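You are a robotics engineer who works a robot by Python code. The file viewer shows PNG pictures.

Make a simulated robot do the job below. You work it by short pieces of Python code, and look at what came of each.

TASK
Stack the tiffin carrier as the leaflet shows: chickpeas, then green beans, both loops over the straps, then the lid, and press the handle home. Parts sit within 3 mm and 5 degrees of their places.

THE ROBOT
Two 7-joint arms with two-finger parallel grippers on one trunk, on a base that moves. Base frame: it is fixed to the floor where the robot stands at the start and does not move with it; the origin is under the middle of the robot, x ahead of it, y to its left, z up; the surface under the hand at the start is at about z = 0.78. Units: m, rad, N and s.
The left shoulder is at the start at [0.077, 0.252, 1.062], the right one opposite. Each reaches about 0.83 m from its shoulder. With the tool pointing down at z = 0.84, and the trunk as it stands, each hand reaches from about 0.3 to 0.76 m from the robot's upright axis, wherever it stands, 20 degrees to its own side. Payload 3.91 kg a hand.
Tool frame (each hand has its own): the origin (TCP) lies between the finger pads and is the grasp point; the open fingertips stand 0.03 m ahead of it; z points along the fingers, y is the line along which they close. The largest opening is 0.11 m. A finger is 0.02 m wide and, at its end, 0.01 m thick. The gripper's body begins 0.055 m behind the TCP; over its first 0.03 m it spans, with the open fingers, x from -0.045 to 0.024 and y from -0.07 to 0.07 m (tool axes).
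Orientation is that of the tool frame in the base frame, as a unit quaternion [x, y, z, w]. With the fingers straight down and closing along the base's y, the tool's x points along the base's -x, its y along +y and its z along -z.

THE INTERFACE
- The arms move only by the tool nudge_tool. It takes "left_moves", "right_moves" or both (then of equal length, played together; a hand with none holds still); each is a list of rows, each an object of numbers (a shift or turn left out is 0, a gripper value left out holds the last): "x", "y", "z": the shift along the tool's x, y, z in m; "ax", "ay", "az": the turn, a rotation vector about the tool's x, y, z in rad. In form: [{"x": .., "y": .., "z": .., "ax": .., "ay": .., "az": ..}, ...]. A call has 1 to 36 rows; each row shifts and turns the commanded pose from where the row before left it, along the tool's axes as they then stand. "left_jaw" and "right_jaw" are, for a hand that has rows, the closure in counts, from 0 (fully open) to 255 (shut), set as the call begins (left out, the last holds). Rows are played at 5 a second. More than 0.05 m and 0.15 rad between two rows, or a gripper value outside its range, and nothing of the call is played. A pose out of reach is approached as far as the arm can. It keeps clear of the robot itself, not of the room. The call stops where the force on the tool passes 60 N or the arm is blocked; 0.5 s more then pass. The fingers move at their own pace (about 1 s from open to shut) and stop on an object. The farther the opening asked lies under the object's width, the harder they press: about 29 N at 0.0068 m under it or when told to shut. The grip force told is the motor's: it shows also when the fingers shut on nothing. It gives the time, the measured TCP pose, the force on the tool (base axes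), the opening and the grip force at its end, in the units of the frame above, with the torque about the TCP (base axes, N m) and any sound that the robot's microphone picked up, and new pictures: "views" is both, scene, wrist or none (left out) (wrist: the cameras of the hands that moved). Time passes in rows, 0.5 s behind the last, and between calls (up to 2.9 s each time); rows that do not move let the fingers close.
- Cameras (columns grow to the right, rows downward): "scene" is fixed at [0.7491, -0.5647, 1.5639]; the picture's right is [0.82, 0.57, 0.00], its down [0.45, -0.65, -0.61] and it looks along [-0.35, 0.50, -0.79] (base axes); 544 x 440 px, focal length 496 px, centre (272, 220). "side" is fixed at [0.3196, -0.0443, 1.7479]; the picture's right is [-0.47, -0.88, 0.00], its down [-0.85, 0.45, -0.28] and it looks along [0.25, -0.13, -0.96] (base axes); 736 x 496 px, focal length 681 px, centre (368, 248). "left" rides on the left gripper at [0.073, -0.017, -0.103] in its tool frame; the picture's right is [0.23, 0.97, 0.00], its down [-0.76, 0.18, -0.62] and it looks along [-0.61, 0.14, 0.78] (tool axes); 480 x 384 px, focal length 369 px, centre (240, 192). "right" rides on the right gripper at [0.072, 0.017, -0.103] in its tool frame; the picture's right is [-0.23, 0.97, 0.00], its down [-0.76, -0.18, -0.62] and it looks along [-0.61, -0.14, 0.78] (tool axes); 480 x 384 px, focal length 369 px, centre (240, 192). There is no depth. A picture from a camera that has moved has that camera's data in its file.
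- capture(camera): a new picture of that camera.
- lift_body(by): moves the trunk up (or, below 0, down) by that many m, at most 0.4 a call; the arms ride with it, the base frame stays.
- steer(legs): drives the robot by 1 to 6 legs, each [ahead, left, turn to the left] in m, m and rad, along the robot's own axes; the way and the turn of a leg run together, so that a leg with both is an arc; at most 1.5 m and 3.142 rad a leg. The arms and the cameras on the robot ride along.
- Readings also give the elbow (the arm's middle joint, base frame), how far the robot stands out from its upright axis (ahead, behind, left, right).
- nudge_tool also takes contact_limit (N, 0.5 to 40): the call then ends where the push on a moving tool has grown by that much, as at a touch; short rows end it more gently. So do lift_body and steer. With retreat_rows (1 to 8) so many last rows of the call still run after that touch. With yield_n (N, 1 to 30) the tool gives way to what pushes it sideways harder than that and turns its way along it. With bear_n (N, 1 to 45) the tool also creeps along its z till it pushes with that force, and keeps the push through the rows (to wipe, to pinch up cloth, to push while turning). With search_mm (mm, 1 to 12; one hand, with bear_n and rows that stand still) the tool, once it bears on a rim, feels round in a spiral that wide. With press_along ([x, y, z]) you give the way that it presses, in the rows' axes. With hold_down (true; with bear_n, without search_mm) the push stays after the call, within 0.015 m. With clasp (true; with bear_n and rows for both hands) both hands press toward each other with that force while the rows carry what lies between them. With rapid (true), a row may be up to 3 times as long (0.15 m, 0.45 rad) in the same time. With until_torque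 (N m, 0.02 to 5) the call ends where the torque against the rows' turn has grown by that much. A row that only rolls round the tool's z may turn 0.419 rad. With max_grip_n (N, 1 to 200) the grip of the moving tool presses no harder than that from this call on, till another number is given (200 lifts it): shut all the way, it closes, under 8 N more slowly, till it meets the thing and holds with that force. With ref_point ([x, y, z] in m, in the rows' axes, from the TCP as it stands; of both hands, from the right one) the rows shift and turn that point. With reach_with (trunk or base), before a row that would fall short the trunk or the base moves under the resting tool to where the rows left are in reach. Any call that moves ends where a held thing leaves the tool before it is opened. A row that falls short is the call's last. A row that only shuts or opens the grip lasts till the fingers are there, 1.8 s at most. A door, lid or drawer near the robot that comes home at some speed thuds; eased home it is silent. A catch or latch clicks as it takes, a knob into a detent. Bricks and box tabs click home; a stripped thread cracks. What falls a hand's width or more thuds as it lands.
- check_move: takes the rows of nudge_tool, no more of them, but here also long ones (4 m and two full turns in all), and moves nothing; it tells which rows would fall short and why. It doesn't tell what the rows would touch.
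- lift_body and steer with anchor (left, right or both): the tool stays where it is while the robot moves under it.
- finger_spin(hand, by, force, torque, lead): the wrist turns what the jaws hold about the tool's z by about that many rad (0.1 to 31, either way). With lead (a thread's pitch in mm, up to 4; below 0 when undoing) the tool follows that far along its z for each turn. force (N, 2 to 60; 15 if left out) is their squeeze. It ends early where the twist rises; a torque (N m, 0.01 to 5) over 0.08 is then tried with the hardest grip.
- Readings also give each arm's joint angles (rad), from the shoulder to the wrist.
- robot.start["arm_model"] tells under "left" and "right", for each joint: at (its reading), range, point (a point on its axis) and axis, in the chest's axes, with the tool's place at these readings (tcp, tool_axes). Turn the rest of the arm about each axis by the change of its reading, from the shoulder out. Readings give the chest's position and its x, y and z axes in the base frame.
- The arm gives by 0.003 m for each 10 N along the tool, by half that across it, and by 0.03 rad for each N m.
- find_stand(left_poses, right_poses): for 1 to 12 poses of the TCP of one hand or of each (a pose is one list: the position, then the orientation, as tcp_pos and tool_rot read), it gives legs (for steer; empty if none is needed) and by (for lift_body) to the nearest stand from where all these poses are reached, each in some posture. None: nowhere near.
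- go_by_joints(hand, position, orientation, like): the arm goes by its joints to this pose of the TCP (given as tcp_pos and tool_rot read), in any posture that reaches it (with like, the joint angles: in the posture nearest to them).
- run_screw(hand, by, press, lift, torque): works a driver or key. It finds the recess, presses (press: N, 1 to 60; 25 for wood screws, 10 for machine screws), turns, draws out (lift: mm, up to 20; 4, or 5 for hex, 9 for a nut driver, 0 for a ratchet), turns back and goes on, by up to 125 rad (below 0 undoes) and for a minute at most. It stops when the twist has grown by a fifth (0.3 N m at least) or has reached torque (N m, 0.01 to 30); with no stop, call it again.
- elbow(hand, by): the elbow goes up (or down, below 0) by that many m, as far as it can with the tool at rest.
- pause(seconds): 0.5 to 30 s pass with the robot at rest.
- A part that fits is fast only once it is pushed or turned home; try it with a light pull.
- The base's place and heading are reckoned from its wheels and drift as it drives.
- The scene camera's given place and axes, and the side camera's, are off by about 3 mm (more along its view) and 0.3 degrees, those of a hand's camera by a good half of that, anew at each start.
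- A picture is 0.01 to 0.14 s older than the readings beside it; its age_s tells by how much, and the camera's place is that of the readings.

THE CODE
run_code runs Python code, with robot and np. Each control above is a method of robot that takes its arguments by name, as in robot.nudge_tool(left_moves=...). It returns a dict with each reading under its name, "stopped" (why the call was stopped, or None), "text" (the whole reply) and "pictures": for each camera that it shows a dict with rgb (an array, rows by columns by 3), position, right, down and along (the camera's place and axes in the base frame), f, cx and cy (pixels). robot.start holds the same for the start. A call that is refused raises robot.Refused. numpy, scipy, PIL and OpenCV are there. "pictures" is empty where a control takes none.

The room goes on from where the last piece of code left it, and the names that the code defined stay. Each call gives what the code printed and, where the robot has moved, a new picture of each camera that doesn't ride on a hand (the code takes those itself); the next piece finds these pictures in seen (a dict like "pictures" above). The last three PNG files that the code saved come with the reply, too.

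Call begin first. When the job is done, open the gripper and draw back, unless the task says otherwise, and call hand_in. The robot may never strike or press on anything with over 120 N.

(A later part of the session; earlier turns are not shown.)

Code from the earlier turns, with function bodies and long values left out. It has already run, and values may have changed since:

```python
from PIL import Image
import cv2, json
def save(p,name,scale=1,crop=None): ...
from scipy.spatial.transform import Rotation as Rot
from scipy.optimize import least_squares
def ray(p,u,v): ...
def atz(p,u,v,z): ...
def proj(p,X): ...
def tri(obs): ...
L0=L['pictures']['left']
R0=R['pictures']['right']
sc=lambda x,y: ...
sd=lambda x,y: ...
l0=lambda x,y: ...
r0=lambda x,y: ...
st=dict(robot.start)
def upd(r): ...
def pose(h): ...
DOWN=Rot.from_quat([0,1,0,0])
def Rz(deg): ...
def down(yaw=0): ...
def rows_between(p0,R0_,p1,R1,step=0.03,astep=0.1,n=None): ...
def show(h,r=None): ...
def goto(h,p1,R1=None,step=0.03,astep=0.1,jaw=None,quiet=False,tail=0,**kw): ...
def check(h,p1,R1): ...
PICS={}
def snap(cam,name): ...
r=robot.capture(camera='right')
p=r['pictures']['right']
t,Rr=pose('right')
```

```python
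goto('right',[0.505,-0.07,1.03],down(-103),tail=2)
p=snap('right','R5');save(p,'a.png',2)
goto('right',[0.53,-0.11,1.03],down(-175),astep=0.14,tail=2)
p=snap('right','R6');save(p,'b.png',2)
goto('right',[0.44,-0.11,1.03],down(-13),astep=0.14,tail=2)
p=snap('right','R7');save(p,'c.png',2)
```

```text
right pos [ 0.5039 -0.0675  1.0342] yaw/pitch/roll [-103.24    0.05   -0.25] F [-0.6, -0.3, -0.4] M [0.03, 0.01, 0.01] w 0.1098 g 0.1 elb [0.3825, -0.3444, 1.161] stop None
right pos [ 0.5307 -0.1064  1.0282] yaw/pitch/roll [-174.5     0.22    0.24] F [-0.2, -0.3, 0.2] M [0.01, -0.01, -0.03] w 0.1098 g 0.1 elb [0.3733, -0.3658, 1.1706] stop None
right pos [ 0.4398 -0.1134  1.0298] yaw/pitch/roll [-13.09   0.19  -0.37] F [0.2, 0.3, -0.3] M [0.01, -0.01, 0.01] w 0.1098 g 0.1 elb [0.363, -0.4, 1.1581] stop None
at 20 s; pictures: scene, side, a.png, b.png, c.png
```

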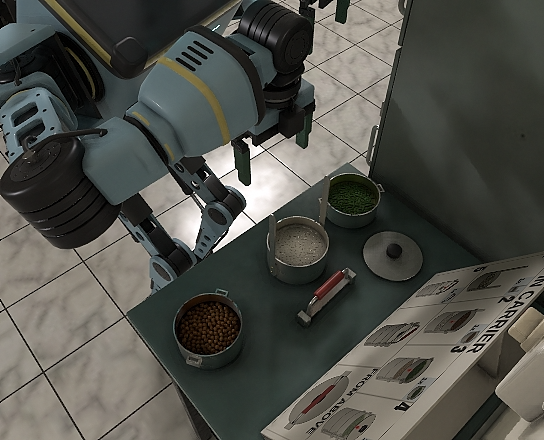

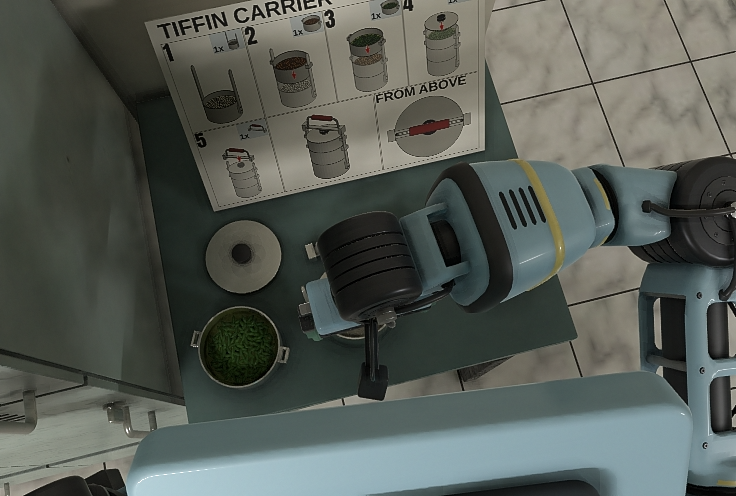

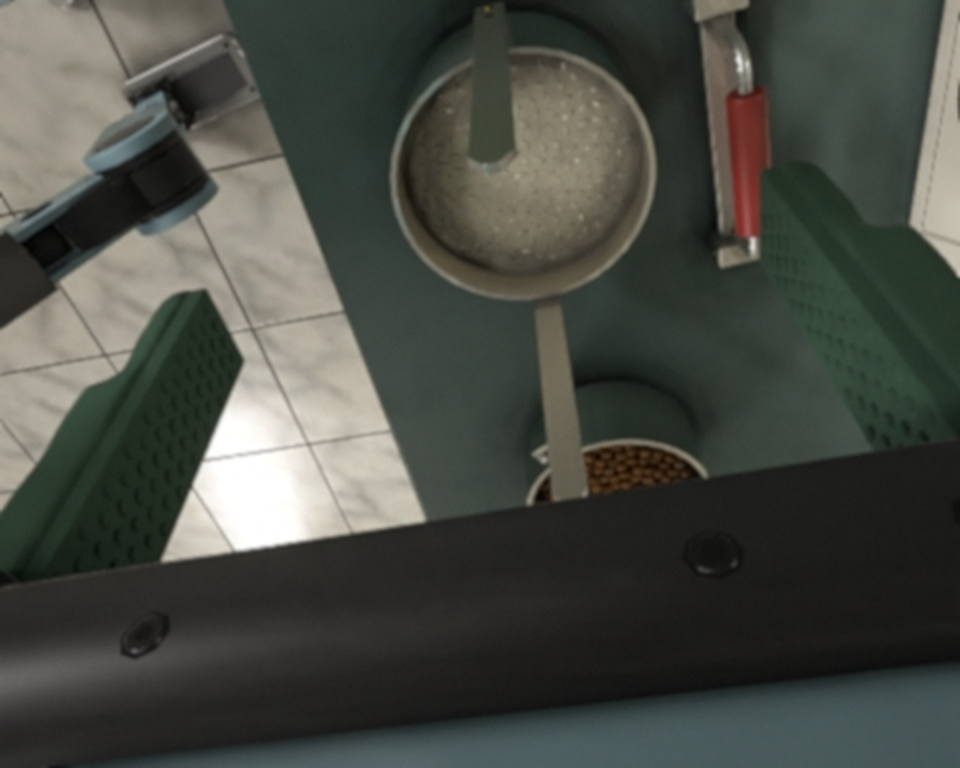

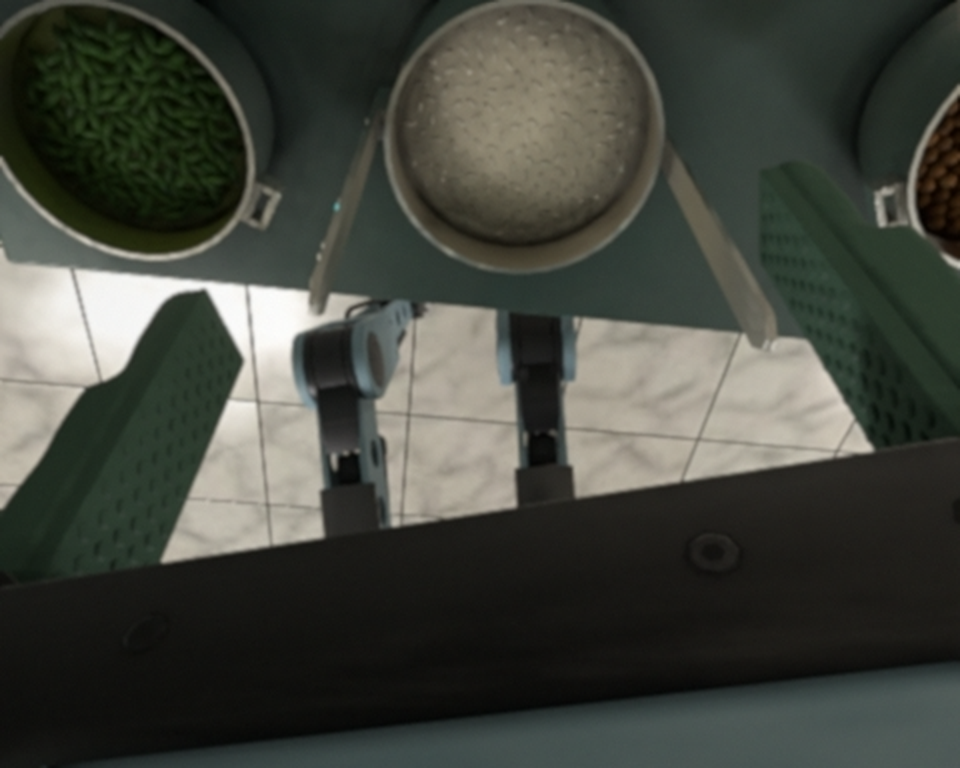

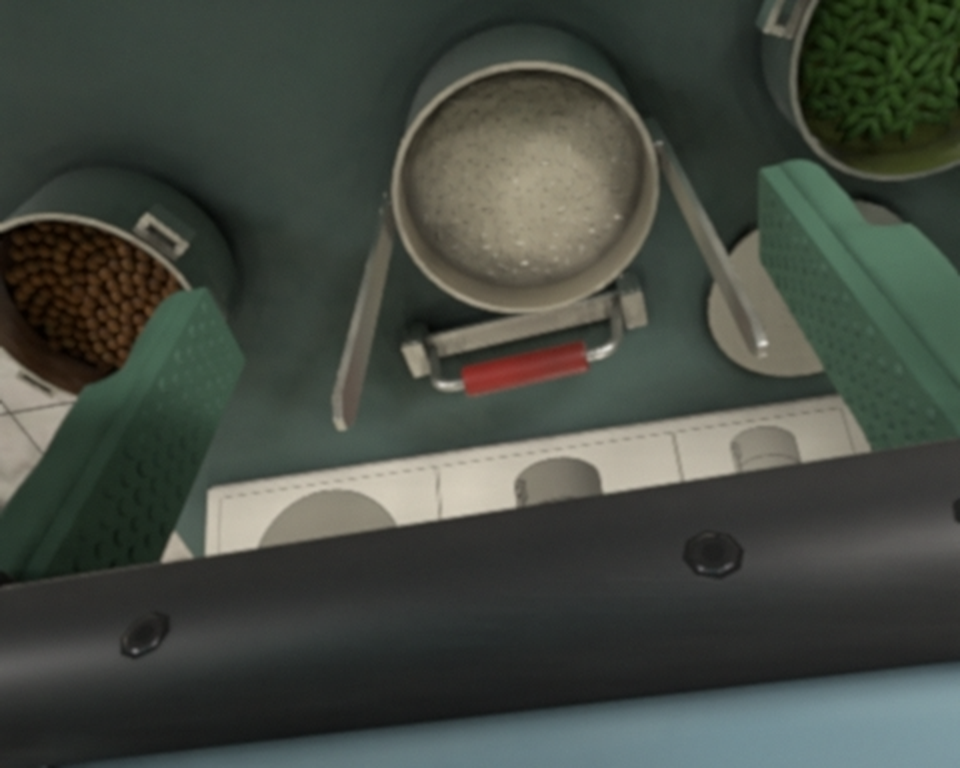

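```python
from scipy.ndimage import map_coordinates, gaussian_filter
PICS['scene0']=dict(seen['scene'],cam='scene');PICS['side0']=dict(seen['side'],cam='side')
def gray(p):
    if 'g' not in p: p['g']=gaussian_filter(p['rgb'].astype(float).min(2)*0.5+p['rgb'].astype(float).mean(2)*0.5,0.5)
    return p['g']
def samp(img,uv): return map_coordinates(img,[uv[...,1]-0.5,uv[...,0]-0.5],order=1,mode='nearest')
CAL={c:np.zeros(6) for c in['left','right','scene','side']}
def corr(p,cal=None,extra=None):
    c=CAL[p['cam']] if cal is None else cal
    if extra is not None: c=c+extra
    M=np.stack([p['right'],p['down'],p['along']],1)
    u,_,vt=np.linalg.svd(M);M=u@vt
    M2=M@Rot.from_rotvec(c[3:]).as_matrix()
    q=dict(p);q['position']=np.array(p['position'])+M@c[:3];q['right'],q['down'],q['along']=M2.T
    return q
def circ(c,th,tilt=(0,0)):
    x=c[3]*np.cos(th);y=c[3]*np.sin(th)
    return np.stack([c[0]+x,c[1]+y,c[2]+tilt[0]*x+tilt[1]*y],-1)
def ridge(p,pts_fn,W=6,N=120,minc=12,w=2.5,mask=None):
    th=np.linspace(0,2*np.pi,N,endpoint=False)
    q=corr(p);uv=proj(q,pts_fn(th));t=proj(q,pts_fn(th+0.01))-uv;t/=np.linalg.norm(t,axis=1)[:,None];n=np.stack([t[:,1],-t[:,0]],1)
    g=gray(p);H,Wd=g.shape;out=[]
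    s=np.arange(-W,W+0.01,0.1)
    for i in range(N):
        if not(3<uv[i,0]<Wd-3 and 3<uv[i,1]<H-3):continue
        if p['cam']=='right' and uv[i,1]>288-uv[i,0]*0.155:continue
        if mask is not None and not mask(uv[i],th[i]):continue
        P=uv[i]+s[:,None]*n[i]
        f=lambda P:(samp(g,P)+samp(g,P+t[i])+samp(g,P-t[i]))/3
        a=f(P);b=f(P+w*n[i]);c=f(P-w*n[i])
        sc_=a-(b+c)/2;k=np.argmax(sc_)
        if k in(0,len(s)-1) or min(a[k]-b[k],a[k]-c[k])<minc:continue
        out.append((th[i],*P[k],*n[i]))
    return np.array(out)
C={'base':np.array([0.4965,-0.1183,0.8384,0.054]),'chick':np.array([0.4643,-0.3344,0.832,0.053]),'bean':np.array([0.511,0.043,0.832,0.053])}
views={'base':['R0','R4','R5','R6','R7','scene0','side0'],'chick':['R0','R1','R2','R3','R4','R7','scene0','side0'],'bean':['R6','R7','scene0','side0','L0']}
def overlay(p,pts,name,scale=3,crop=None,pts2=None):
    im=p['rgb']
    if crop is None:crop=(0,0,im.shape[1],im.shape[0])
    im=np.array(Image.fromarray(im).crop(crop).resize((int((crop[2]-crop[0])*scale),int((crop[3]-crop[1])*scale)),Image.BICUBIC))
    for P,col in((pts,(255,0,0)),(pts2,(0,255,255))):
        if P is None:continue
        for u,v in P: cv2.circle(im,(int((u-crop[0])*scale),int((v-crop[1])*scale)),1,col,-1)
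    if name:Image.fromarray(im).save(name)
    return im
def bundle(W):
    global C
    obs=[]
    for k in views:
        for n in views[k]:
            p=PICS[n];o=ridge(p,lambda th:circ(C[k],th),W=W,w=3 if p['cam'] in('left','right') else 2,minc=8)
            if len(o)>5:obs.append((k,n,o))
    ks=list(C);cams=['right','scene','side','left']
    names=sorted({n for _,n,_ in obs if PICS[n]['cam']=='right'})
    def unpack(x):
        Cc={k:x[4*i:4*i+4] for i,k in enumerate(ks)};o=4*len(ks)
        cal={c:x[o+6*i:o+6*i+6] for i,c in enumerate(cams)};o+=24
        ex={n:x[o+6*i:o+6*i+6] for i,n in enumerate(names)}
        return Cc,cal,ex
    def res(x,det=False):
        Cc,cal,ex=unpack(x);r=[]
        for k,n,o in obs:
            p=PICS[n];q=corr(p,cal[p['cam']],ex.get(n))
            uv=proj(q,circ(Cc[k],o[:,0]));e=((uv-o[:,1:3])*o[:,3:5]).sum(1)
            if det:print(k,n,len(e),np.round(np.median(abs(e)),2))
            r.append(e/0.5*0.5)
        for c in cams:
            s=(0.002,0.003) if c in('left','right') else(0.004,0.005)
            r.append(cal[c][:3]/s[0]);r.append(cal[c][3:]/s[1])
        for n in names: r.append(ex[n][:3]/0.0004);r.append(ex[n][3:]/0.001)
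        return np.concatenate(r)
    x0=np.concatenate([C[k] for k in ks]+[CAL[c] for c in cams]+[np.zeros(6*len(names))])
    s=least_squares(res,x0,loss='soft_l1',f_scale=1.0,x_scale=0.001)
    Cc,cal,ex=unpack(s.x);C=Cc;CAL.update(cal)
    return s,res,ex,obs
for W in(7,4,2.5):
    s,res,ex,obs=bundle(W)
res(s.x,True);print(C);print(CAL);print(ex)
```

```text
base R0 81 0.26
base R4 39 0.11
base R5 111 0.14
base R6 109 0.11
base R7 120 0.12
base scene0 105 0.11
base side0 25 0.09
chick R0 118 0.09
chick R1 114 0.11
chick R2 73 0.13
chick R3 76 0.1
chick R4 85 0.12
chick R7 41 0.11
chick scene0 111 0.1
bean R6 87 0.08
bean R7 44 0.11
bean scene0 97 0.1
bean side0 117 0.09
bean L0 118 0.1
{'base': array([ 0.4956, -0.1215,  0.8483,  0.0536]), 'chick': array([ 0.4635, -0.3333,  0.8412,  0.0537]), 'bean': array([0.5146, 0.0448, 0.8297, 0.0536])}
{'left': array([ 0.0001,  0.0028,  0.0012, -0.0023, -0.0002, -0.0003]), 'right': array([ 0.0001, -0.001 , -0.0017,  0.0004, -0.0001, -0.0003]), 'scene': array([-0.0002, -0.0027,  0.0011,  0.0014, -0.0002, -0.0003]), 'side': array([ 0.0005, -0.0003,  0.0034,  0.0014,  0.0022, -0.0013])}
{'R0': array([-0.0006,  0.0003, -0.0003, -0.001 , -0.0006, -0.0001]), 'R1': array([-0.0003,  0.    ,  0.0004, -0.0002, -0.0004, -0.0001]), 'R2': array([ 0.0001, -0.0002, -0.0004,  0.0003,  0.0001,  0.    ]), 'R3': array([-0.0004,  0.0004,  0.0001, -0.0005, -0.0005, -0.0002]), 'R4': array([ 0.0009, -0.0005, -0.0001,  0.001 ,  0.0009,  0.0003]), 'R5': array([ 0.0002, -0.0001,  0.0006,  0.0002,  0.0003,  0.0001]), 'R6': array([ 0.0001,  0.0001,  0.0002, -0.0002, -0.0001,  0.0001]), 'R7': array([ 0.0002, -0.0001, -0.0008,  0.0004,  0.0004, -0.0001])}
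at 20 s; pictures: none, as the robot has not moved
```

```python
EX=dict(ex)
def cp(n): return corr(PICS[n],extra=EX.get(n))
def ortho(q,c,z,half=0.08,res=0.0002,ang=0,halfy=None):
    # image right = direction ang (deg), image up = ang+90
    hy=half if halfy is None else halfy
    a=np.radians(ang);e1=np.array([np.cos(a),np.sin(a),0]);e2=np.array([-np.sin(a),np.cos(a),0])
    xs=np.arange(-half,half,res)+res/2;ys=np.arange(hy,-hy,-res)-res/2
    X=np.array([c[0],c[1],z])+xs[None,:,None]*e1+ys[:,None,None]*e2
    uv=proj(q,X.reshape(-1,3)).reshape(len(ys),len(xs),2).astype(np.float32)-0.5
    return cv2.remap(q['rgb'],uv[...,0],uv[...,1],cv2.INTER_CUBIC)
def gridon(im,half,res,hy=None,step=0.01):
    hy=half if hy is None else hy
    im=im.copy();o=im.copy()
    for v in np.arange(-0.2,0.2001,step):
        x=int(round((v+half)/res));y=int(round((hy-v)/res));col=(255,255,0) if abs(v)<1e-6 else (0,200,255)
        cv2.line(o,(x,0),(x,im.shape[0]),col,1);cv2.line(o,(0,y),(im.shape[1],y),col,1)
    return cv2.addWeighted(im,0.7,o,0.3,0)
def gam(im,g=0.7): return (255*(im/255.)**g).astype(np.uint8)
ims=[gridon(gam(ortho(cp(n),C['chick'],C['chick'][2],0.08,0.00015,108,0.02)),0.08,0.00015,0.02) for n in['R1','R3','R0']]
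Image.fromarray(np.vstack(ims)).save('a.png')
P=lambda n,x,y,s=2:(cp(n),x/s,y/s)
print('tipR',tri([P('R4',471,267),P('R6',765,346),P('R7',341,427),P('R0',668,364)]))
print('tipL',tri([P('R5',492,170),P('R6',316,312),P('R7',762,354)]))
print('tab corner',tri([P('R2',97,178),P('R3',422,406),P('R4',384,454)]))
print('leaflet corner',tri([P('R1',508,616,2.5),P('R7',208,489),P('R0',326,412)]))
ims=[gam(ortho(cp(n),C['chick'],z,0.06,0.0003,108)) for z in(0.812,0.818,0.824) for n in['R1','R3','R2']]
for z in np.arange(0.805,0.835,0.002):
    a,b,c=[ortho(cp(n),C['chick'],z,0.025,0.0005,108).astype(float).mean(2) for n in['R1','R3','R2']]
    print(round(z,3),np.corrcoef(a.ravel(),b.ravel())[0,1].round(2),np.corrcoef(a.ravel(),c.ravel())[0,1].round(2))
for z in np.arange(0.795,0.825,0.002):
    a,b,c=[ortho(cp(n),C['bean'],z,0.025,0.0005,108).astype(float).mean(2) for n in['R6','L0','side0']]
    print('bean',round(z,3),np.corrcoef(a.ravel(),b.ravel())[0,1].round(2),np.corrcoef(a.ravel(),c.ravel())[0,1].round(2))
```

```text
tipR (array([ 0.4817, -0.1797,  0.9735]), [array([ 1. , -1.4]), array([1.7, 1.1]), array([ 0. , -0.6]), array([ 0.4, -0.1])])
tipL (array([ 0.5091, -0.0629,  0.9733]), [array([0.9, 0.9]), array([-0.7,  0. ]), array([ 0.1, -0.7])])
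tab corner (array([ 0.3098, -0.3811,  0.7787]), [array([-0. ,  0.2]), array([-0. , -0.3]), array([-0.1,  0.1])])
leaflet corner (array([ 0.618, -0.409,  0.788]), [array([0.3, 0.3]), array([ 0.1, -0.2]), array([-0.3, -0.1])])
0.805 0.04 0.2
0.807 0.06 0.17
0.809 0.17 0.08
0.811 0.26 -0.02
0.813 0.2 -0.07
0.815 0.08 0.01
0.817 0.09 0.24
0.819 0.41 0.6
0.821 0.82 0.88
0.823 0.81 0.88
0.825 0.48 0.65
0.827 0.17 0.33
0.829 0.13 0.07
0.831 0.29 -0.06
0.833 0.29 -0.01
bean 0.795 0.04 0.0
bean 0.797 0.02 0.02
bean 0.799 -0.01 0.09
bean 0.801 0.09 0.14
bean 0.803 0.16 0.08
bean 0.805 0.01 -0.01
bean 0.807 -0.04 0.08
bean 0.809 0.49 0.46
bean 0.811 0.83 0.74
bean 0.813 0.33 0.54
bean 0.815 -0.0 0.14
bean 0.817 0.14 -0.02
bean 0.819 0.22 0.07
bean 0.821 0.16 0.18
bean 0.823 0.09 0.18
at 20 s; pictures: a.png
```

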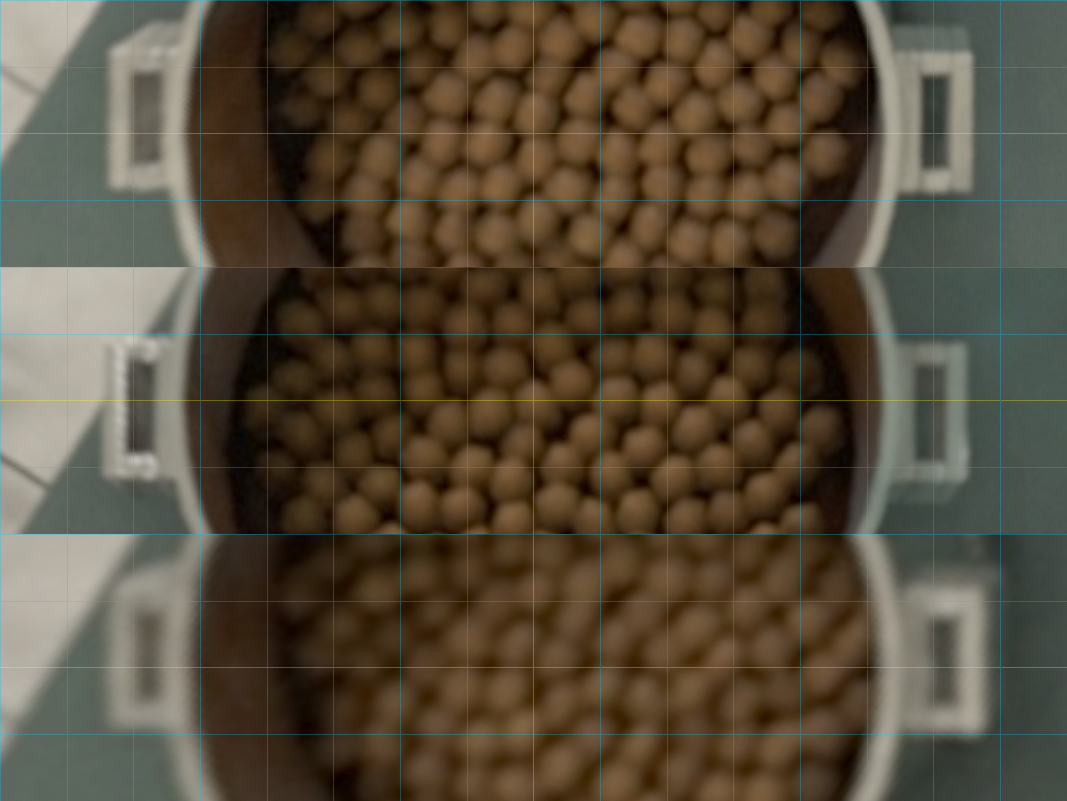

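```python
save(gam(PICS['scene0']['rgb']),'a.png',4,(320,0,544,280))
save(gam(PICS['side0']['rgb']),'b.png',3,(0,60,320,470))
ims=[gridon(gam(ortho(cp(n),C['chick'],C['chick'][2]-0.004,0.08,0.00015,108,0.02)),0.08,0.00015,0.02) for n in['R1','R3','R0']]
ims+=[gridon(gam(ortho(cp(n),C['bean'],C['bean'][2]-0.004,0.08,0.00015,51,0.02)),0.08,0.00015,0.02) for n in['L0','side0']]
Image.fromarray(np.vstack(ims)).save('c.png')
```

```text
at 20 s; pictures: a.png, b.png, c.png
```

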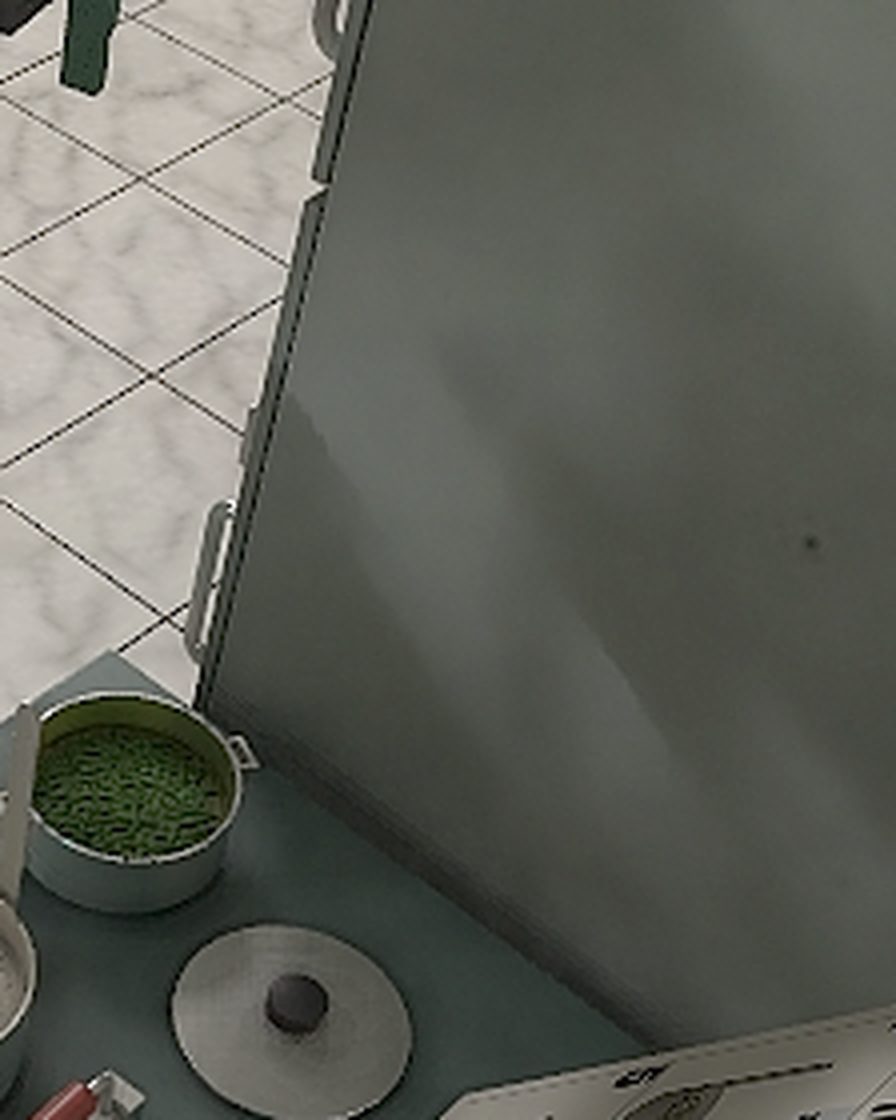

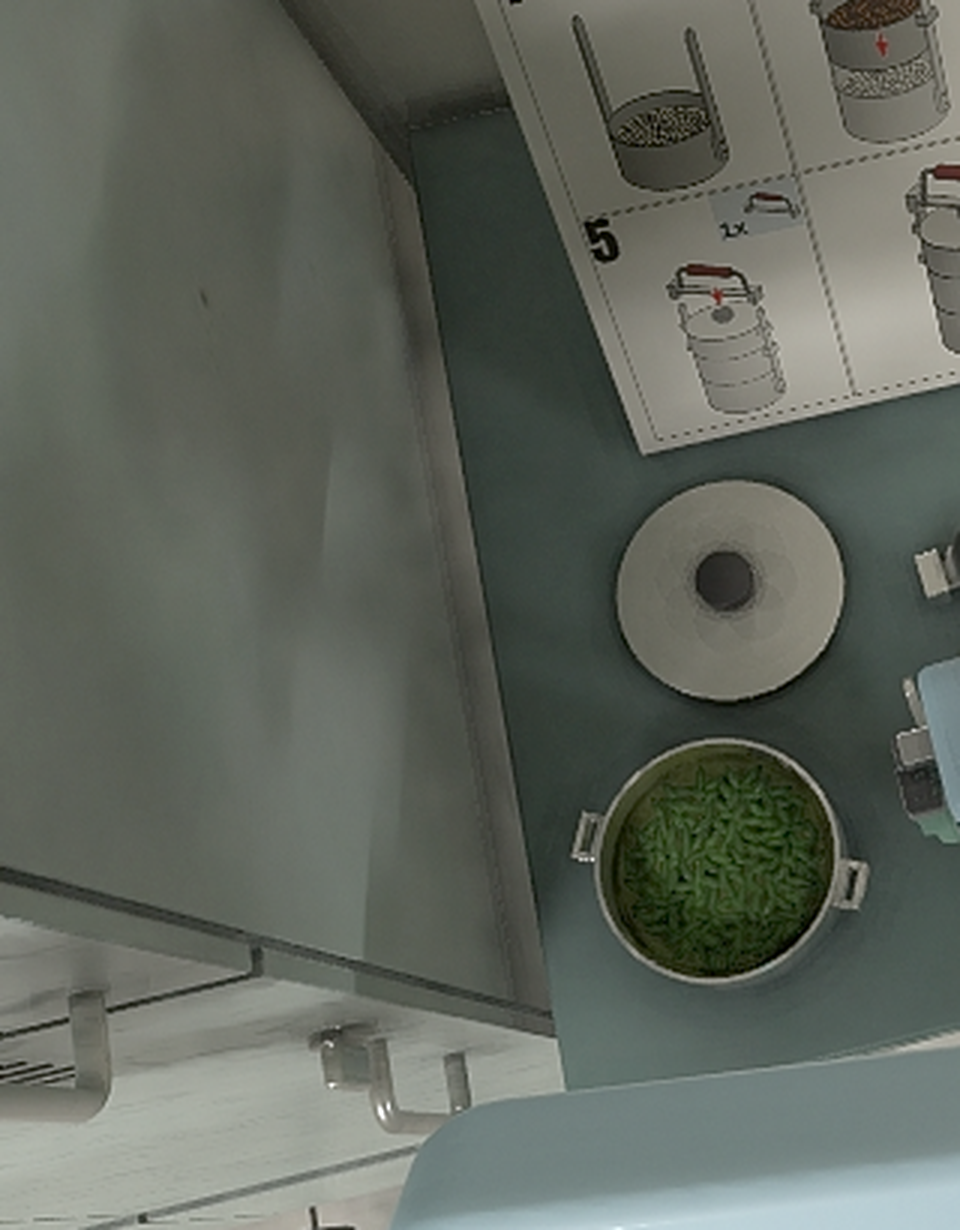

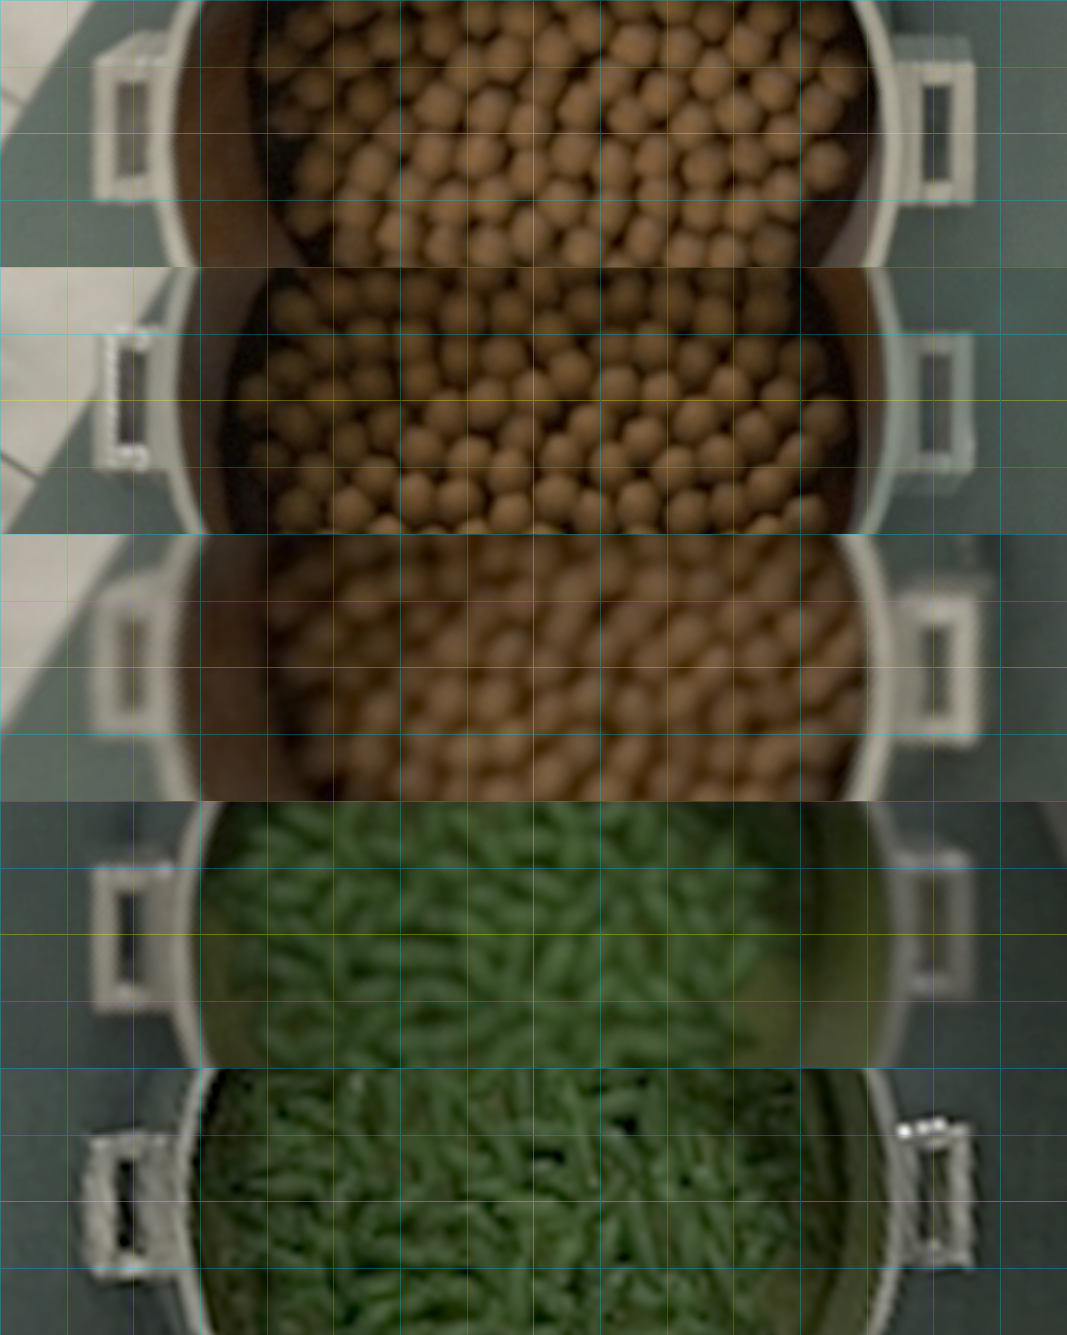

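```python
print('cab notch',tri([(cp('scene0'),320+311/4,193/4),(cp('side0'),258/3,60+975/3)]))
for u,v in[(412,130),(555,1030)]:print('table left edge',atz(cp('side0'),u/3,60+v/3,0.779))
print('cab handle',tri([(cp('scene0'),320+215/4,510/4),(cp('side0'),385/3,60+1118/3)]))
def u2(deg): a=np.radians(deg);return np.array([np.cos(a),np.sin(a),0.])
def settle(h,p1,R1,tol=0.0006,atol=0.15,n=3,**kw):
    for i in range(n):
        p,Rr=pose(h)
        if np.linalg.norm(p-p1)<tol and np.degrees((Rr.inv()*R1).magnitude())<atol:break
        goto(h,p1,R1,quiet=True,tail=2,**kw)
    show(h)
goto('right',[0.47,-0.31,1.03],down(-50),astep=0.14)
gc=C['chick'][:3]+0.0536*u2(17.7)
goto('right',[gc[0],gc[1],0.92],down(-72.3),jaw=190,tail=2)
p=snap('right','R8');save(p,'a.png',2)
check('left',[0.42,-0.09,1.02],down(-13))
```

```text
cab notch (array([0.4978, 0.1663, 1.078 ]), [array([-0.4,  0.1]), array([-0.6, -0.3])])
table left edge [0.947  0.0294 0.779 ]
table left edge [0.4889 0.1491 0.779 ]
cab handle (array([0.4734, 0.2087, 0.8588]), [array([ 1.1, -0.3]), array([1.7, 0.9])])
right pos [ 0.4697 -0.3076  1.0293] yaw/pitch/roll [-50.05   0.4    0.32] F [0.3, -0.1, 0.6] M [0.0, -0.01, 0.01] w 0.1098 g 0.1 elb [0.2662, -0.5188, 1.1243] stop None
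right pos [ 0.5139 -0.3182  0.9215] yaw/pitch/roll [-72.34  -0.48  -0.07] F [0.8, -0.1, -0.8] M [-0.02, -0.01, -0.02] w 0.0283 g 0.1 elb [0.2817, -0.5169, 1.0903] stop None
every row is in reach
at 23 s; pictures: scene, side, a.png
```

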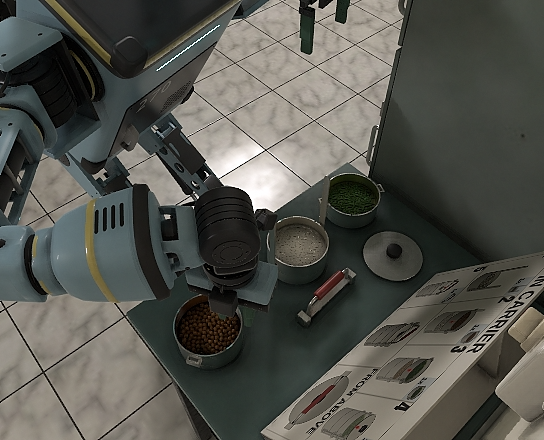

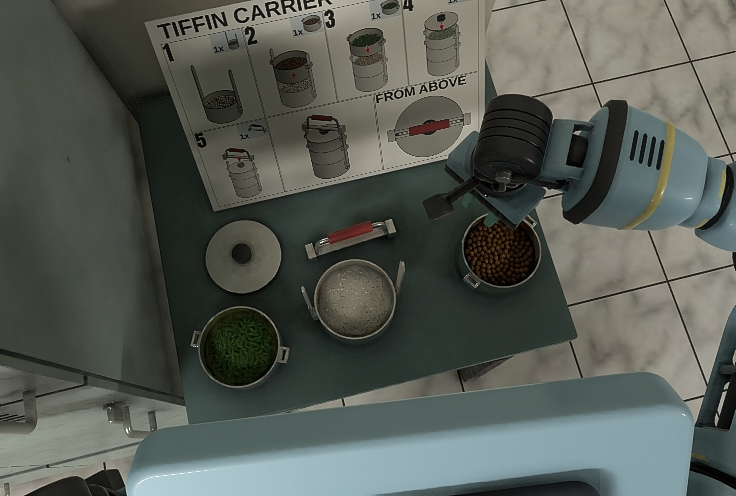

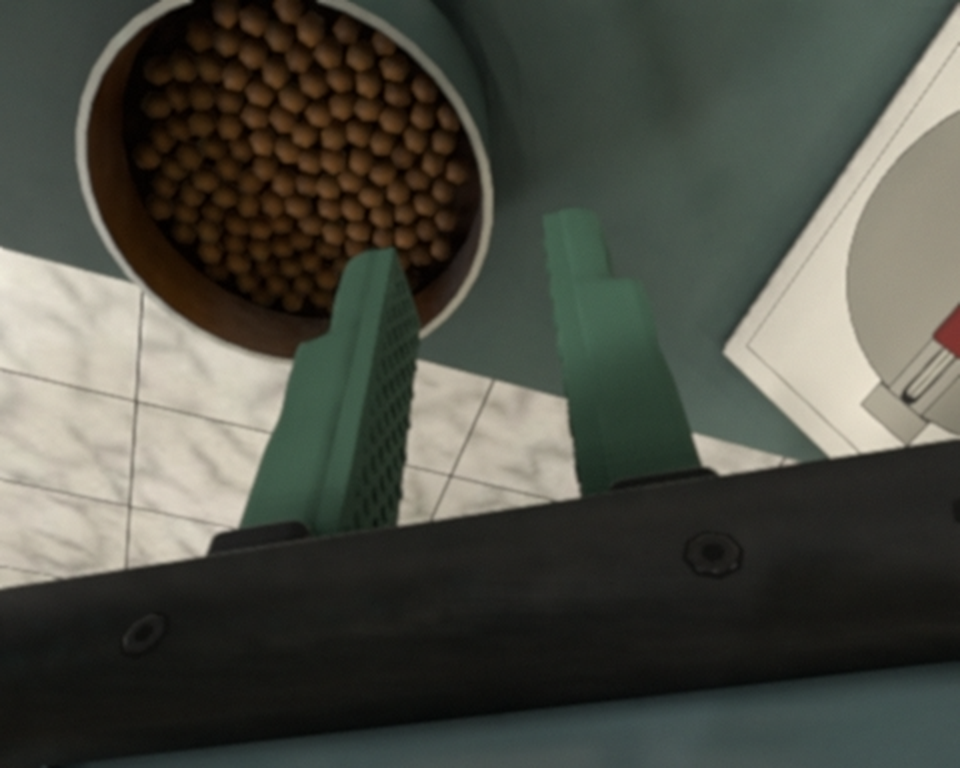

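```python
def tilted(yaw,pitch): return Rz(yaw)*Rot.from_euler('y',-pitch,degrees=True)*DOWN
CAMOFF={'left':np.array([0.073,-0.017,-0.103]),'right':np.array([0.072,0.017,-0.103])}
def lookpose(h,T,yaw,pitch,dist,u=240,v=140):
    Rr=tilted(yaw,pitch);p=PICS['L0' if h=='left' else 'R0']
    o,d=ray(p,u,v);d=Rr.apply(p['R'].inv().apply(d))
    cam=np.array(T)-dist*d
    return cam-Rr.apply(CAMOFF[h]),Rr,cam
T=[0.4954,-0.1213,0.965]
for a in[(-55,15,0.27),(-25,15,0.27),(-13,10,0.27)]:
    p1,R1,cam=lookpose('left',T,*a);print(a,p1,cam,R1.apply([0,0,1]));check('left',p1,R1)
LP1=lookpose('left',T,-55,15,0.27)[:2]
goto('left',*LP1,tail=2)
p=snap('left','L1');save(p,'a.png',2)
LP2=lookpose('left',T,-20,12,0.27)[:2]
goto('left',*LP2,tail=2)
p=snap('left','L2');save(p,'b.png',2)
```

```text
(-55, 15, 0.27) [ 0.4315 -0.0539  1.0747] [0.3618 0.016  1.1553] [ 0.1485 -0.212  -0.9659]
every row is in reach
(-25, 15, 0.27) [ 0.4063 -0.0949  1.0747] [ 0.3111 -0.0692  1.1553] [ 0.2346 -0.1094 -0.9659]
left hand would fall short: row 2, 3, 4, 5, 6 (row 2: the arm would meet the robot's body; short by 0.029 m and 0.052 rad; another posture of the arm reaches the last pose; with reach_with the robot looks for a place from which the rows are in reach)
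(-13, 10, 0.27) [ 0.4124 -0.1162  1.0823] [ 0.3211 -0.1126  1.171 ] [ 0.1692 -0.0391 -0.9848]
left hand would fall short: row 2, 3, 4, 5, 6 (row 2: the arm would meet the robot's body; short by 0.033 m and 0.035 rad; another posture of the arm reaches the last pose; with reach_with the robot looks for a place from which the rows are in reach)
left pos [ 0.4308 -0.059   1.0783] yaw/pitch/roll [-54.96 -15.    -0.22] F [0.2, 0.2, -0.1] M [-0.03, -0.03, 0.02] w 0.11 g 0.0 elb [0.3925, 0.277, 1.172] stop None
left pos [ 0.4115 -0.1036  1.0755] yaw/pitch/roll [-20.18 -12.21   0.19] F [-0.1, -0.6, 0.0] M [-0.02, 0.02, 0.03] w 0.11 g 0.1 elb [0.3791, 0.2121, 1.2013] stop None
at 28 s; pictures: scene, side, a.png, b.png
```

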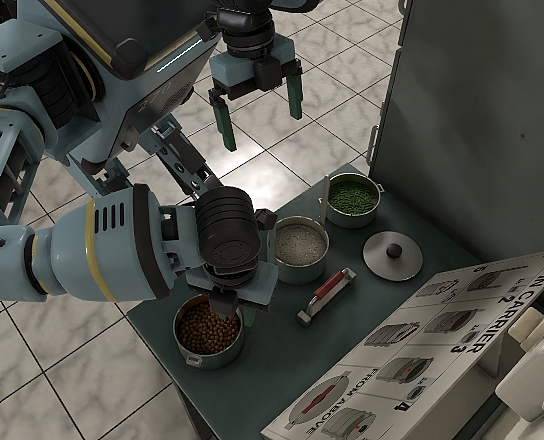

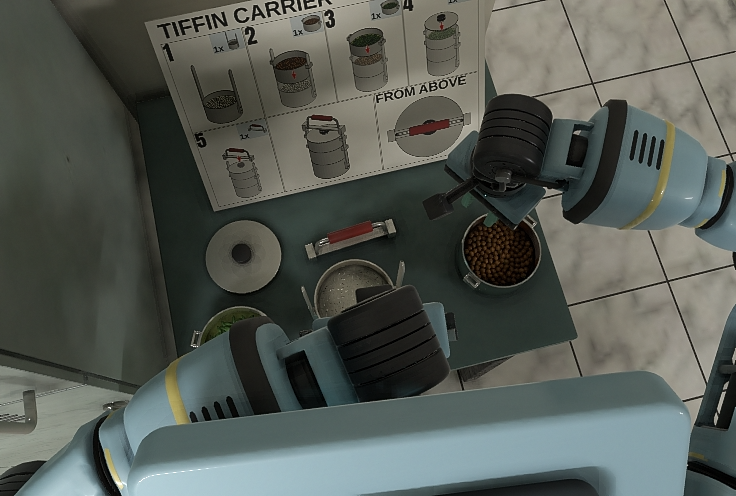

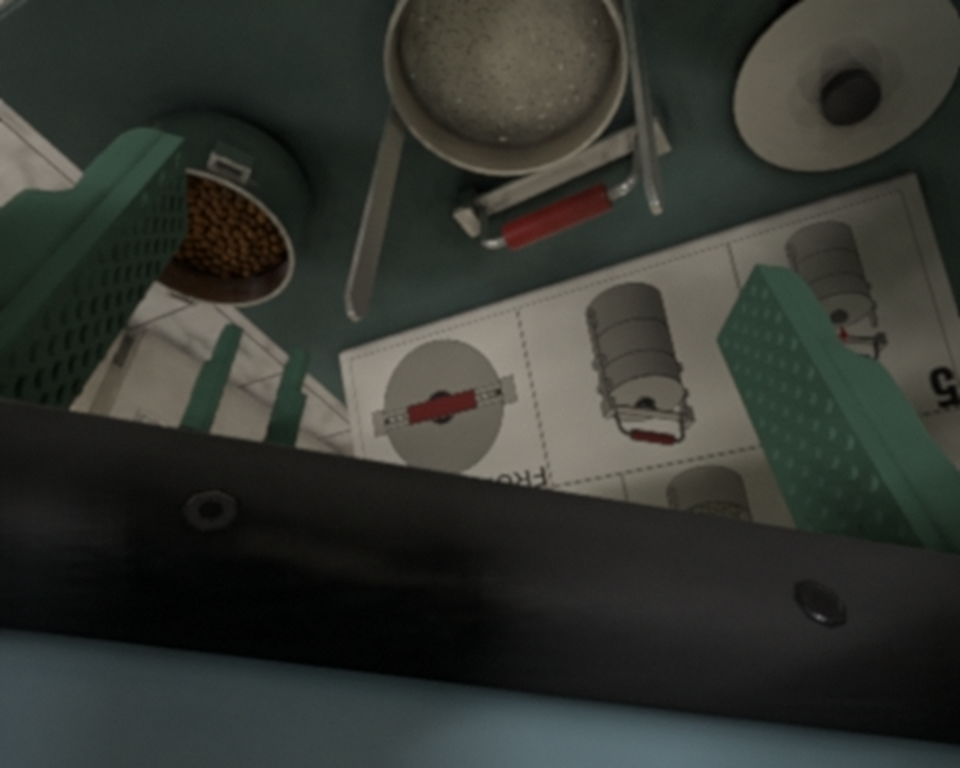

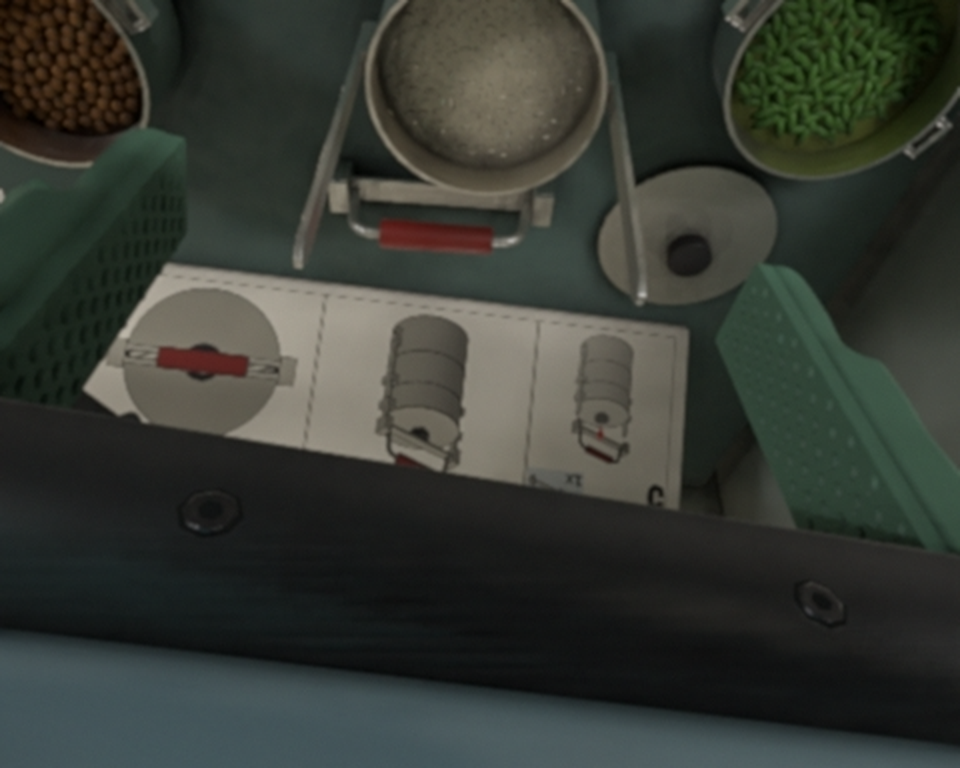

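```python
goto('left',[0.37,0.02,1.10],tilted(-45,10),tail=1)
views['base']+=['L1','L2'];views['bean']+=['L2'];views['chick']+=['L2','R8']
def bundle(W):
    global C
    obs=[]
    for k in views:
        for n in views[k]:
            p=PICS[n];o=ridge(p,lambda th:circ(C[k],th),W=W,w=3 if p['cam'] in('left','right') else 2,minc=6)
            if len(o)>5:obs.append((k,n,o))
    ks=list(C);cams=['right','scene','side','left']
    names=sorted({n for _,n,_ in obs if PICS[n]['cam'] in('right','left')})
    def unpack(x):
        Cc={k:x[4*i:4*i+4] for i,k in enumerate(ks)};o=4*len(ks)
        cal={c:x[o+6*i:o+6*i+6] for i,c in enumerate(cams)};o+=24
        ex={n:x[o+6*i:o+6*i+6] for i,n in enumerate(names)}
        return Cc,cal,ex
    def res(x,det=False):
        Cc,cal,ex=unpack(x);r=[]
        for k,n,o in obs:
            p=PICS[n];q=corr(p,cal[p['cam']],ex.get(n))
            uv=proj(q,circ(Cc[k],o[:,0]));e=((uv-o[:,1:3])*o[:,3:5]).sum(1)
            if det:print(k,n,len(e),np.round(np.median(abs(e)),2))
            r.append(e)
        for c in cams:
            s=(0.002,0.003) if c in('left','right') else(0.004,0.005)
            r.append(cal[c][:3]/s[0]);r.append(cal[c][3:]/s[1])
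        for n in names: r.append(ex[n][:3]/0.0005);r.append(ex[n][3:]/0.0012)
        return np.concatenate(r)
    x0=np.concatenate([C[k] for k in ks]+[CAL[c] for c in cams]+[np.zeros(6*len(names))])
    s=least_squares(res,x0,loss='soft_l1',f_scale=1.0,x_scale=0.001)
    Cc,cal,ex=unpack(s.x);C=Cc;CAL.update(cal)
    return s,res,ex,obs
for W in(5,3):
    s,res,ex,obs=bundle(W)
EX=dict(ex);res(s.x,True);print(C);print(CAL);print({k:ex[k] for k in['L0','L1','L2','R8']})
tR=tri([P('R4',471,267),P('R6',765,346),P('R7',341,427),P('R0',668,364),P('L1',356,319),P('L2',298,266)]);print(tR)
tL=tri([P('R5',492,170),P('R6',316,312),P('R7',762,354),P('L1',657,213),P('L2',640,303)]);print(tL)
gc=C['chick'][:3]+0.0536*u2(17.7)
settle('right',np.array([gc[0],gc[1],0.885]),down(-72.3))
p=snap('right','R9');save(p,'a.png',2)
```

```text
left pos [ 0.3836 -0.0263  1.0959] yaw/pitch/roll [-35.47 -10.79   0.2 ] F [-0.2, -0.3, -0.7] M [-0.01, 0.0, -0.01] w 0.11 g 0.0 elb [0.394, 0.2733, 1.1566] stop None
base R0 87 0.28
base R4 40 0.11
base R5 112 0.14
base R6 110 0.14
base R7 120 0.11
base scene0 107 0.1
base side0 29 0.1
base L1 83 0.13
base L2 91 0.13
chick R0 118 0.08
chick R1 116 0.13
chick R2 73 0.12
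chick R3 78 0.08
chick R4 85 0.1
chick R7 44 0.13
chick scene0 112 0.12
chick L2 38 0.06
chick R8 69 0.2
bean R6 87 0.06
bean R7 44 0.09
bean scene0 97 0.09
bean side0 118 0.1
bean L0 118 0.1
bean L2 69 0.09
{'base': array([ 0.4958, -0.1214,  0.8477,  0.0536]), 'chick': array([ 0.4634, -0.3334,  0.8405,  0.0537]), 'bean': array([0.515 , 0.0448, 0.8291, 0.0536])}
{'left': array([-0.    ,  0.0024,  0.002 , -0.0023, -0.0003, -0.0014]), 'right': array([ 0.0003, -0.0013, -0.0014,  0.0007, -0.0008,  0.0005]), 'scene': array([-0.0004, -0.0027,  0.0012,  0.0009,  0.0002,  0.0002]), 'side': array([ 0.0003, -0.0003,  0.0038,  0.0014,  0.0023, -0.0005])}
{'L0': array([ 0.0001,  0.0001, -0.    , -0.0003,  0.0002, -0.    ]), 'L1': array([-0.0009,  0.0001,  0.0001, -0.0002, -0.0013, -0.0004]), 'L2': array([ 0.0005, -0.0001, -0.    ,  0.0002,  0.0009,  0.0002]), 'R8': array([ 0.0004,  0.0007, -0.0008, -0.0004,  0.0003, -0.    ])}
(array([ 0.4821, -0.1795,  0.9732]), [array([ 1.3, -1.5]), array([1.8, 0.9]), array([ 0.3, -0.1]), array([0.6, 0.2]), array([-1.1, -0.4]), array([ 0.5, -0.2])])
(array([ 0.5096, -0.0629,  0.9732]), [array([1.3, 0.9]), array([-1.1, -0.1]), array([0.5, 0.1]), array([-1.1, -0.8]), array([0.3, 0. ])])
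right pos [ 0.5136 -0.317   0.8855] yaw/pitch/roll [-72.27  -0.14  -0.19] F [-0.1, 1.0, 0.3] M [0.0, 0.04, 0.01] w 0.0283 g 0.1 elb [0.2786, -0.5171, 1.0763] stop None
at 32 s; pictures: scene, side, a.png
```

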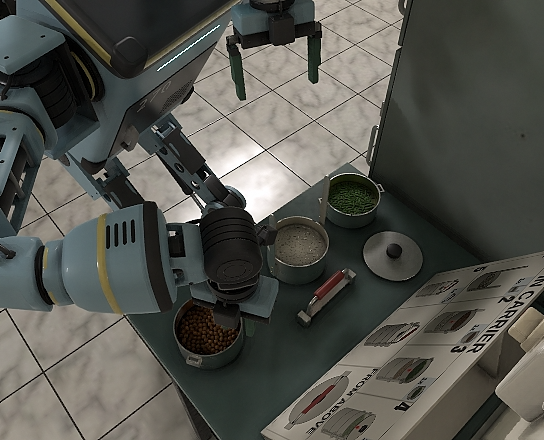

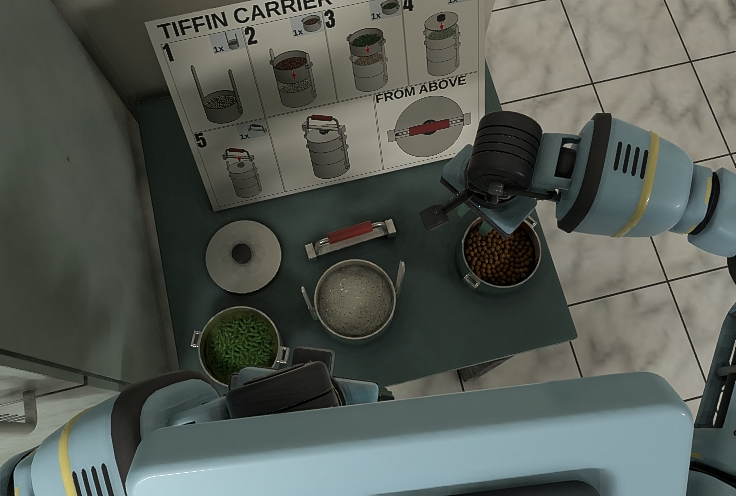

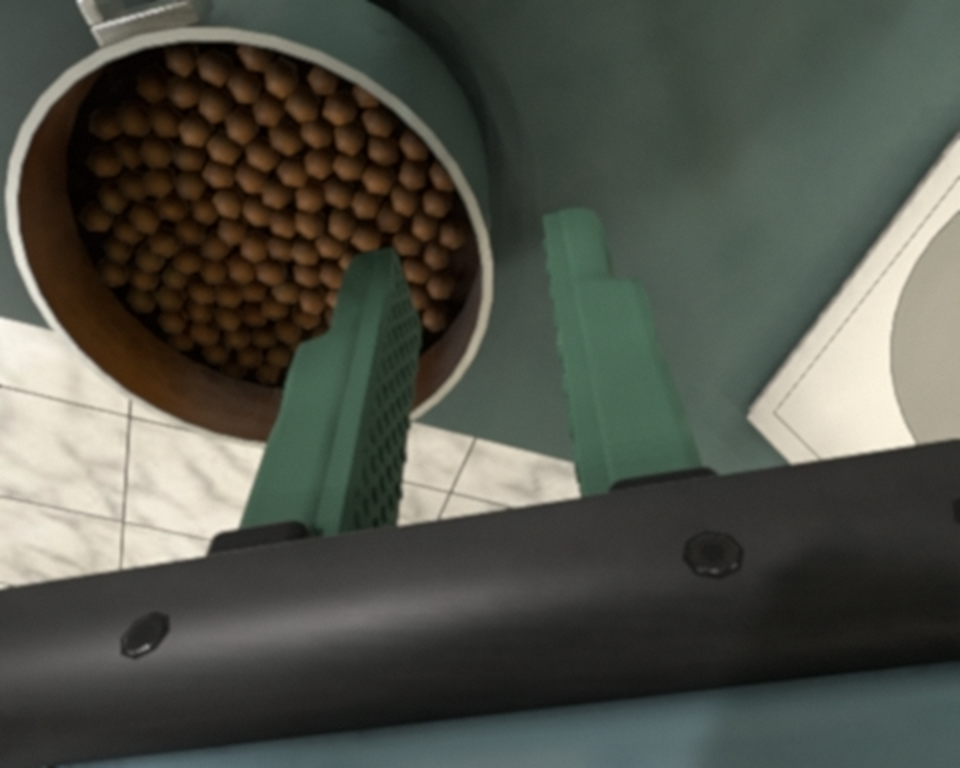

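```python
gcz=np.array([gc[0]-0.0004,gc[1]-0.0001,C['chick'][2]-0.016+0.03])
r=goto('right',gcz,down(-72.3),step=0.005,jaw=215,contact_limit=3,tail=2)
settle('right',gcz,down(-72.3),contact_limit=3)
r=upd(robot.pause(seconds=1.5));show('right')
p=snap('right','R10');save(p,'a.png',2)
def fitcircle(names,c0,free_tilt=False,r=0.05365,W=(6,3,2),tilt0=(0,0),minc=6,verbose=True,mask=None):
    x=np.array([*c0[:3],*tilt0],float)
    f=lambda x,th:circ([x[0],x[1],x[2],r],th,x[3:5])
    for w in W:
        obs=[(n,ridge(PICS[n],lambda th:f(x,th),W=w,N=180,w=(4 if PICS[n]['cam']=='right' else 3 if PICS[n]['cam']=='left' else 2),minc=minc,mask=mask)) for n in names]
        obs=[(n,o) for n,o in obs if len(o)>4]
        qs={n:cp(n) for n,_ in obs}
        def res(x):
            rr=[((proj(qs[n],f(x,o[:,0]))-o[:,1:3])*o[:,3:5]).sum(1) for n,o in obs]
            return np.concatenate(rr+[(x[3:5]-np.array(tilt0))*(1 if free_tilt else 1e4)])
        s=least_squares(res,x,loss='cauchy',f_scale=0.4,x_scale=[.001,.001,.001,.01,.01]);x=s.x
    if verbose:print('fit',x[:3],'tilt deg',np.degrees(x[3:5]).round(2),[(n,len(o)) for n,o in obs],'med',np.median(abs(s.fun)).round(2))
    return x,obs
x,o=fitcircle(['R9'],C['chick'],True)
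x,o=fitcircle(['R10'],C['chick'],True)
t,Rr=pose('right');print('in tool',Rr.inv().apply(x[:3]-t))
```

```text
right pos [ 0.5155 -0.3173  0.8533] yaw/pitch/roll [-72.43  -0.02   0.16] F [0.0, 0.9, 0.5] M [-0.01, 0.0, 0.03] w 0.0177 g 0.0 elb [0.2827, -0.5157, 1.0633] stop None
right pos [ 0.514  -0.3178  0.8543] yaw/pitch/roll [-72.18   0.39   0.14] F [0.6, 0.3, 0.7] M [0.02, -0.04, -0.01] w 0.0177 g 0.0 elb [0.2778, -0.5182, 1.0634] stop None
right pos [ 0.5139 -0.3179  0.8542] yaw/pitch/roll [-72.18   0.39   0.14] F [1.0, 0.8, 1.0] M [-0.03, -0.03, 0.0] w 0.0177 g 0.1 elb [0.2778, -0.5182, 1.0634] stop None
fit [ 0.4638 -0.3338  0.839 ] tilt deg [-0.09 -0.01] [('R9', 129)] med 0.11
fit [ 0.4632 -0.3354  0.8389] tilt deg [-0.09 -0.75] [('R10', 73)] med 0.22
in tool [-0.0012 -0.0536  0.0151]
at 38 s; pictures: scene, side, a.png
```

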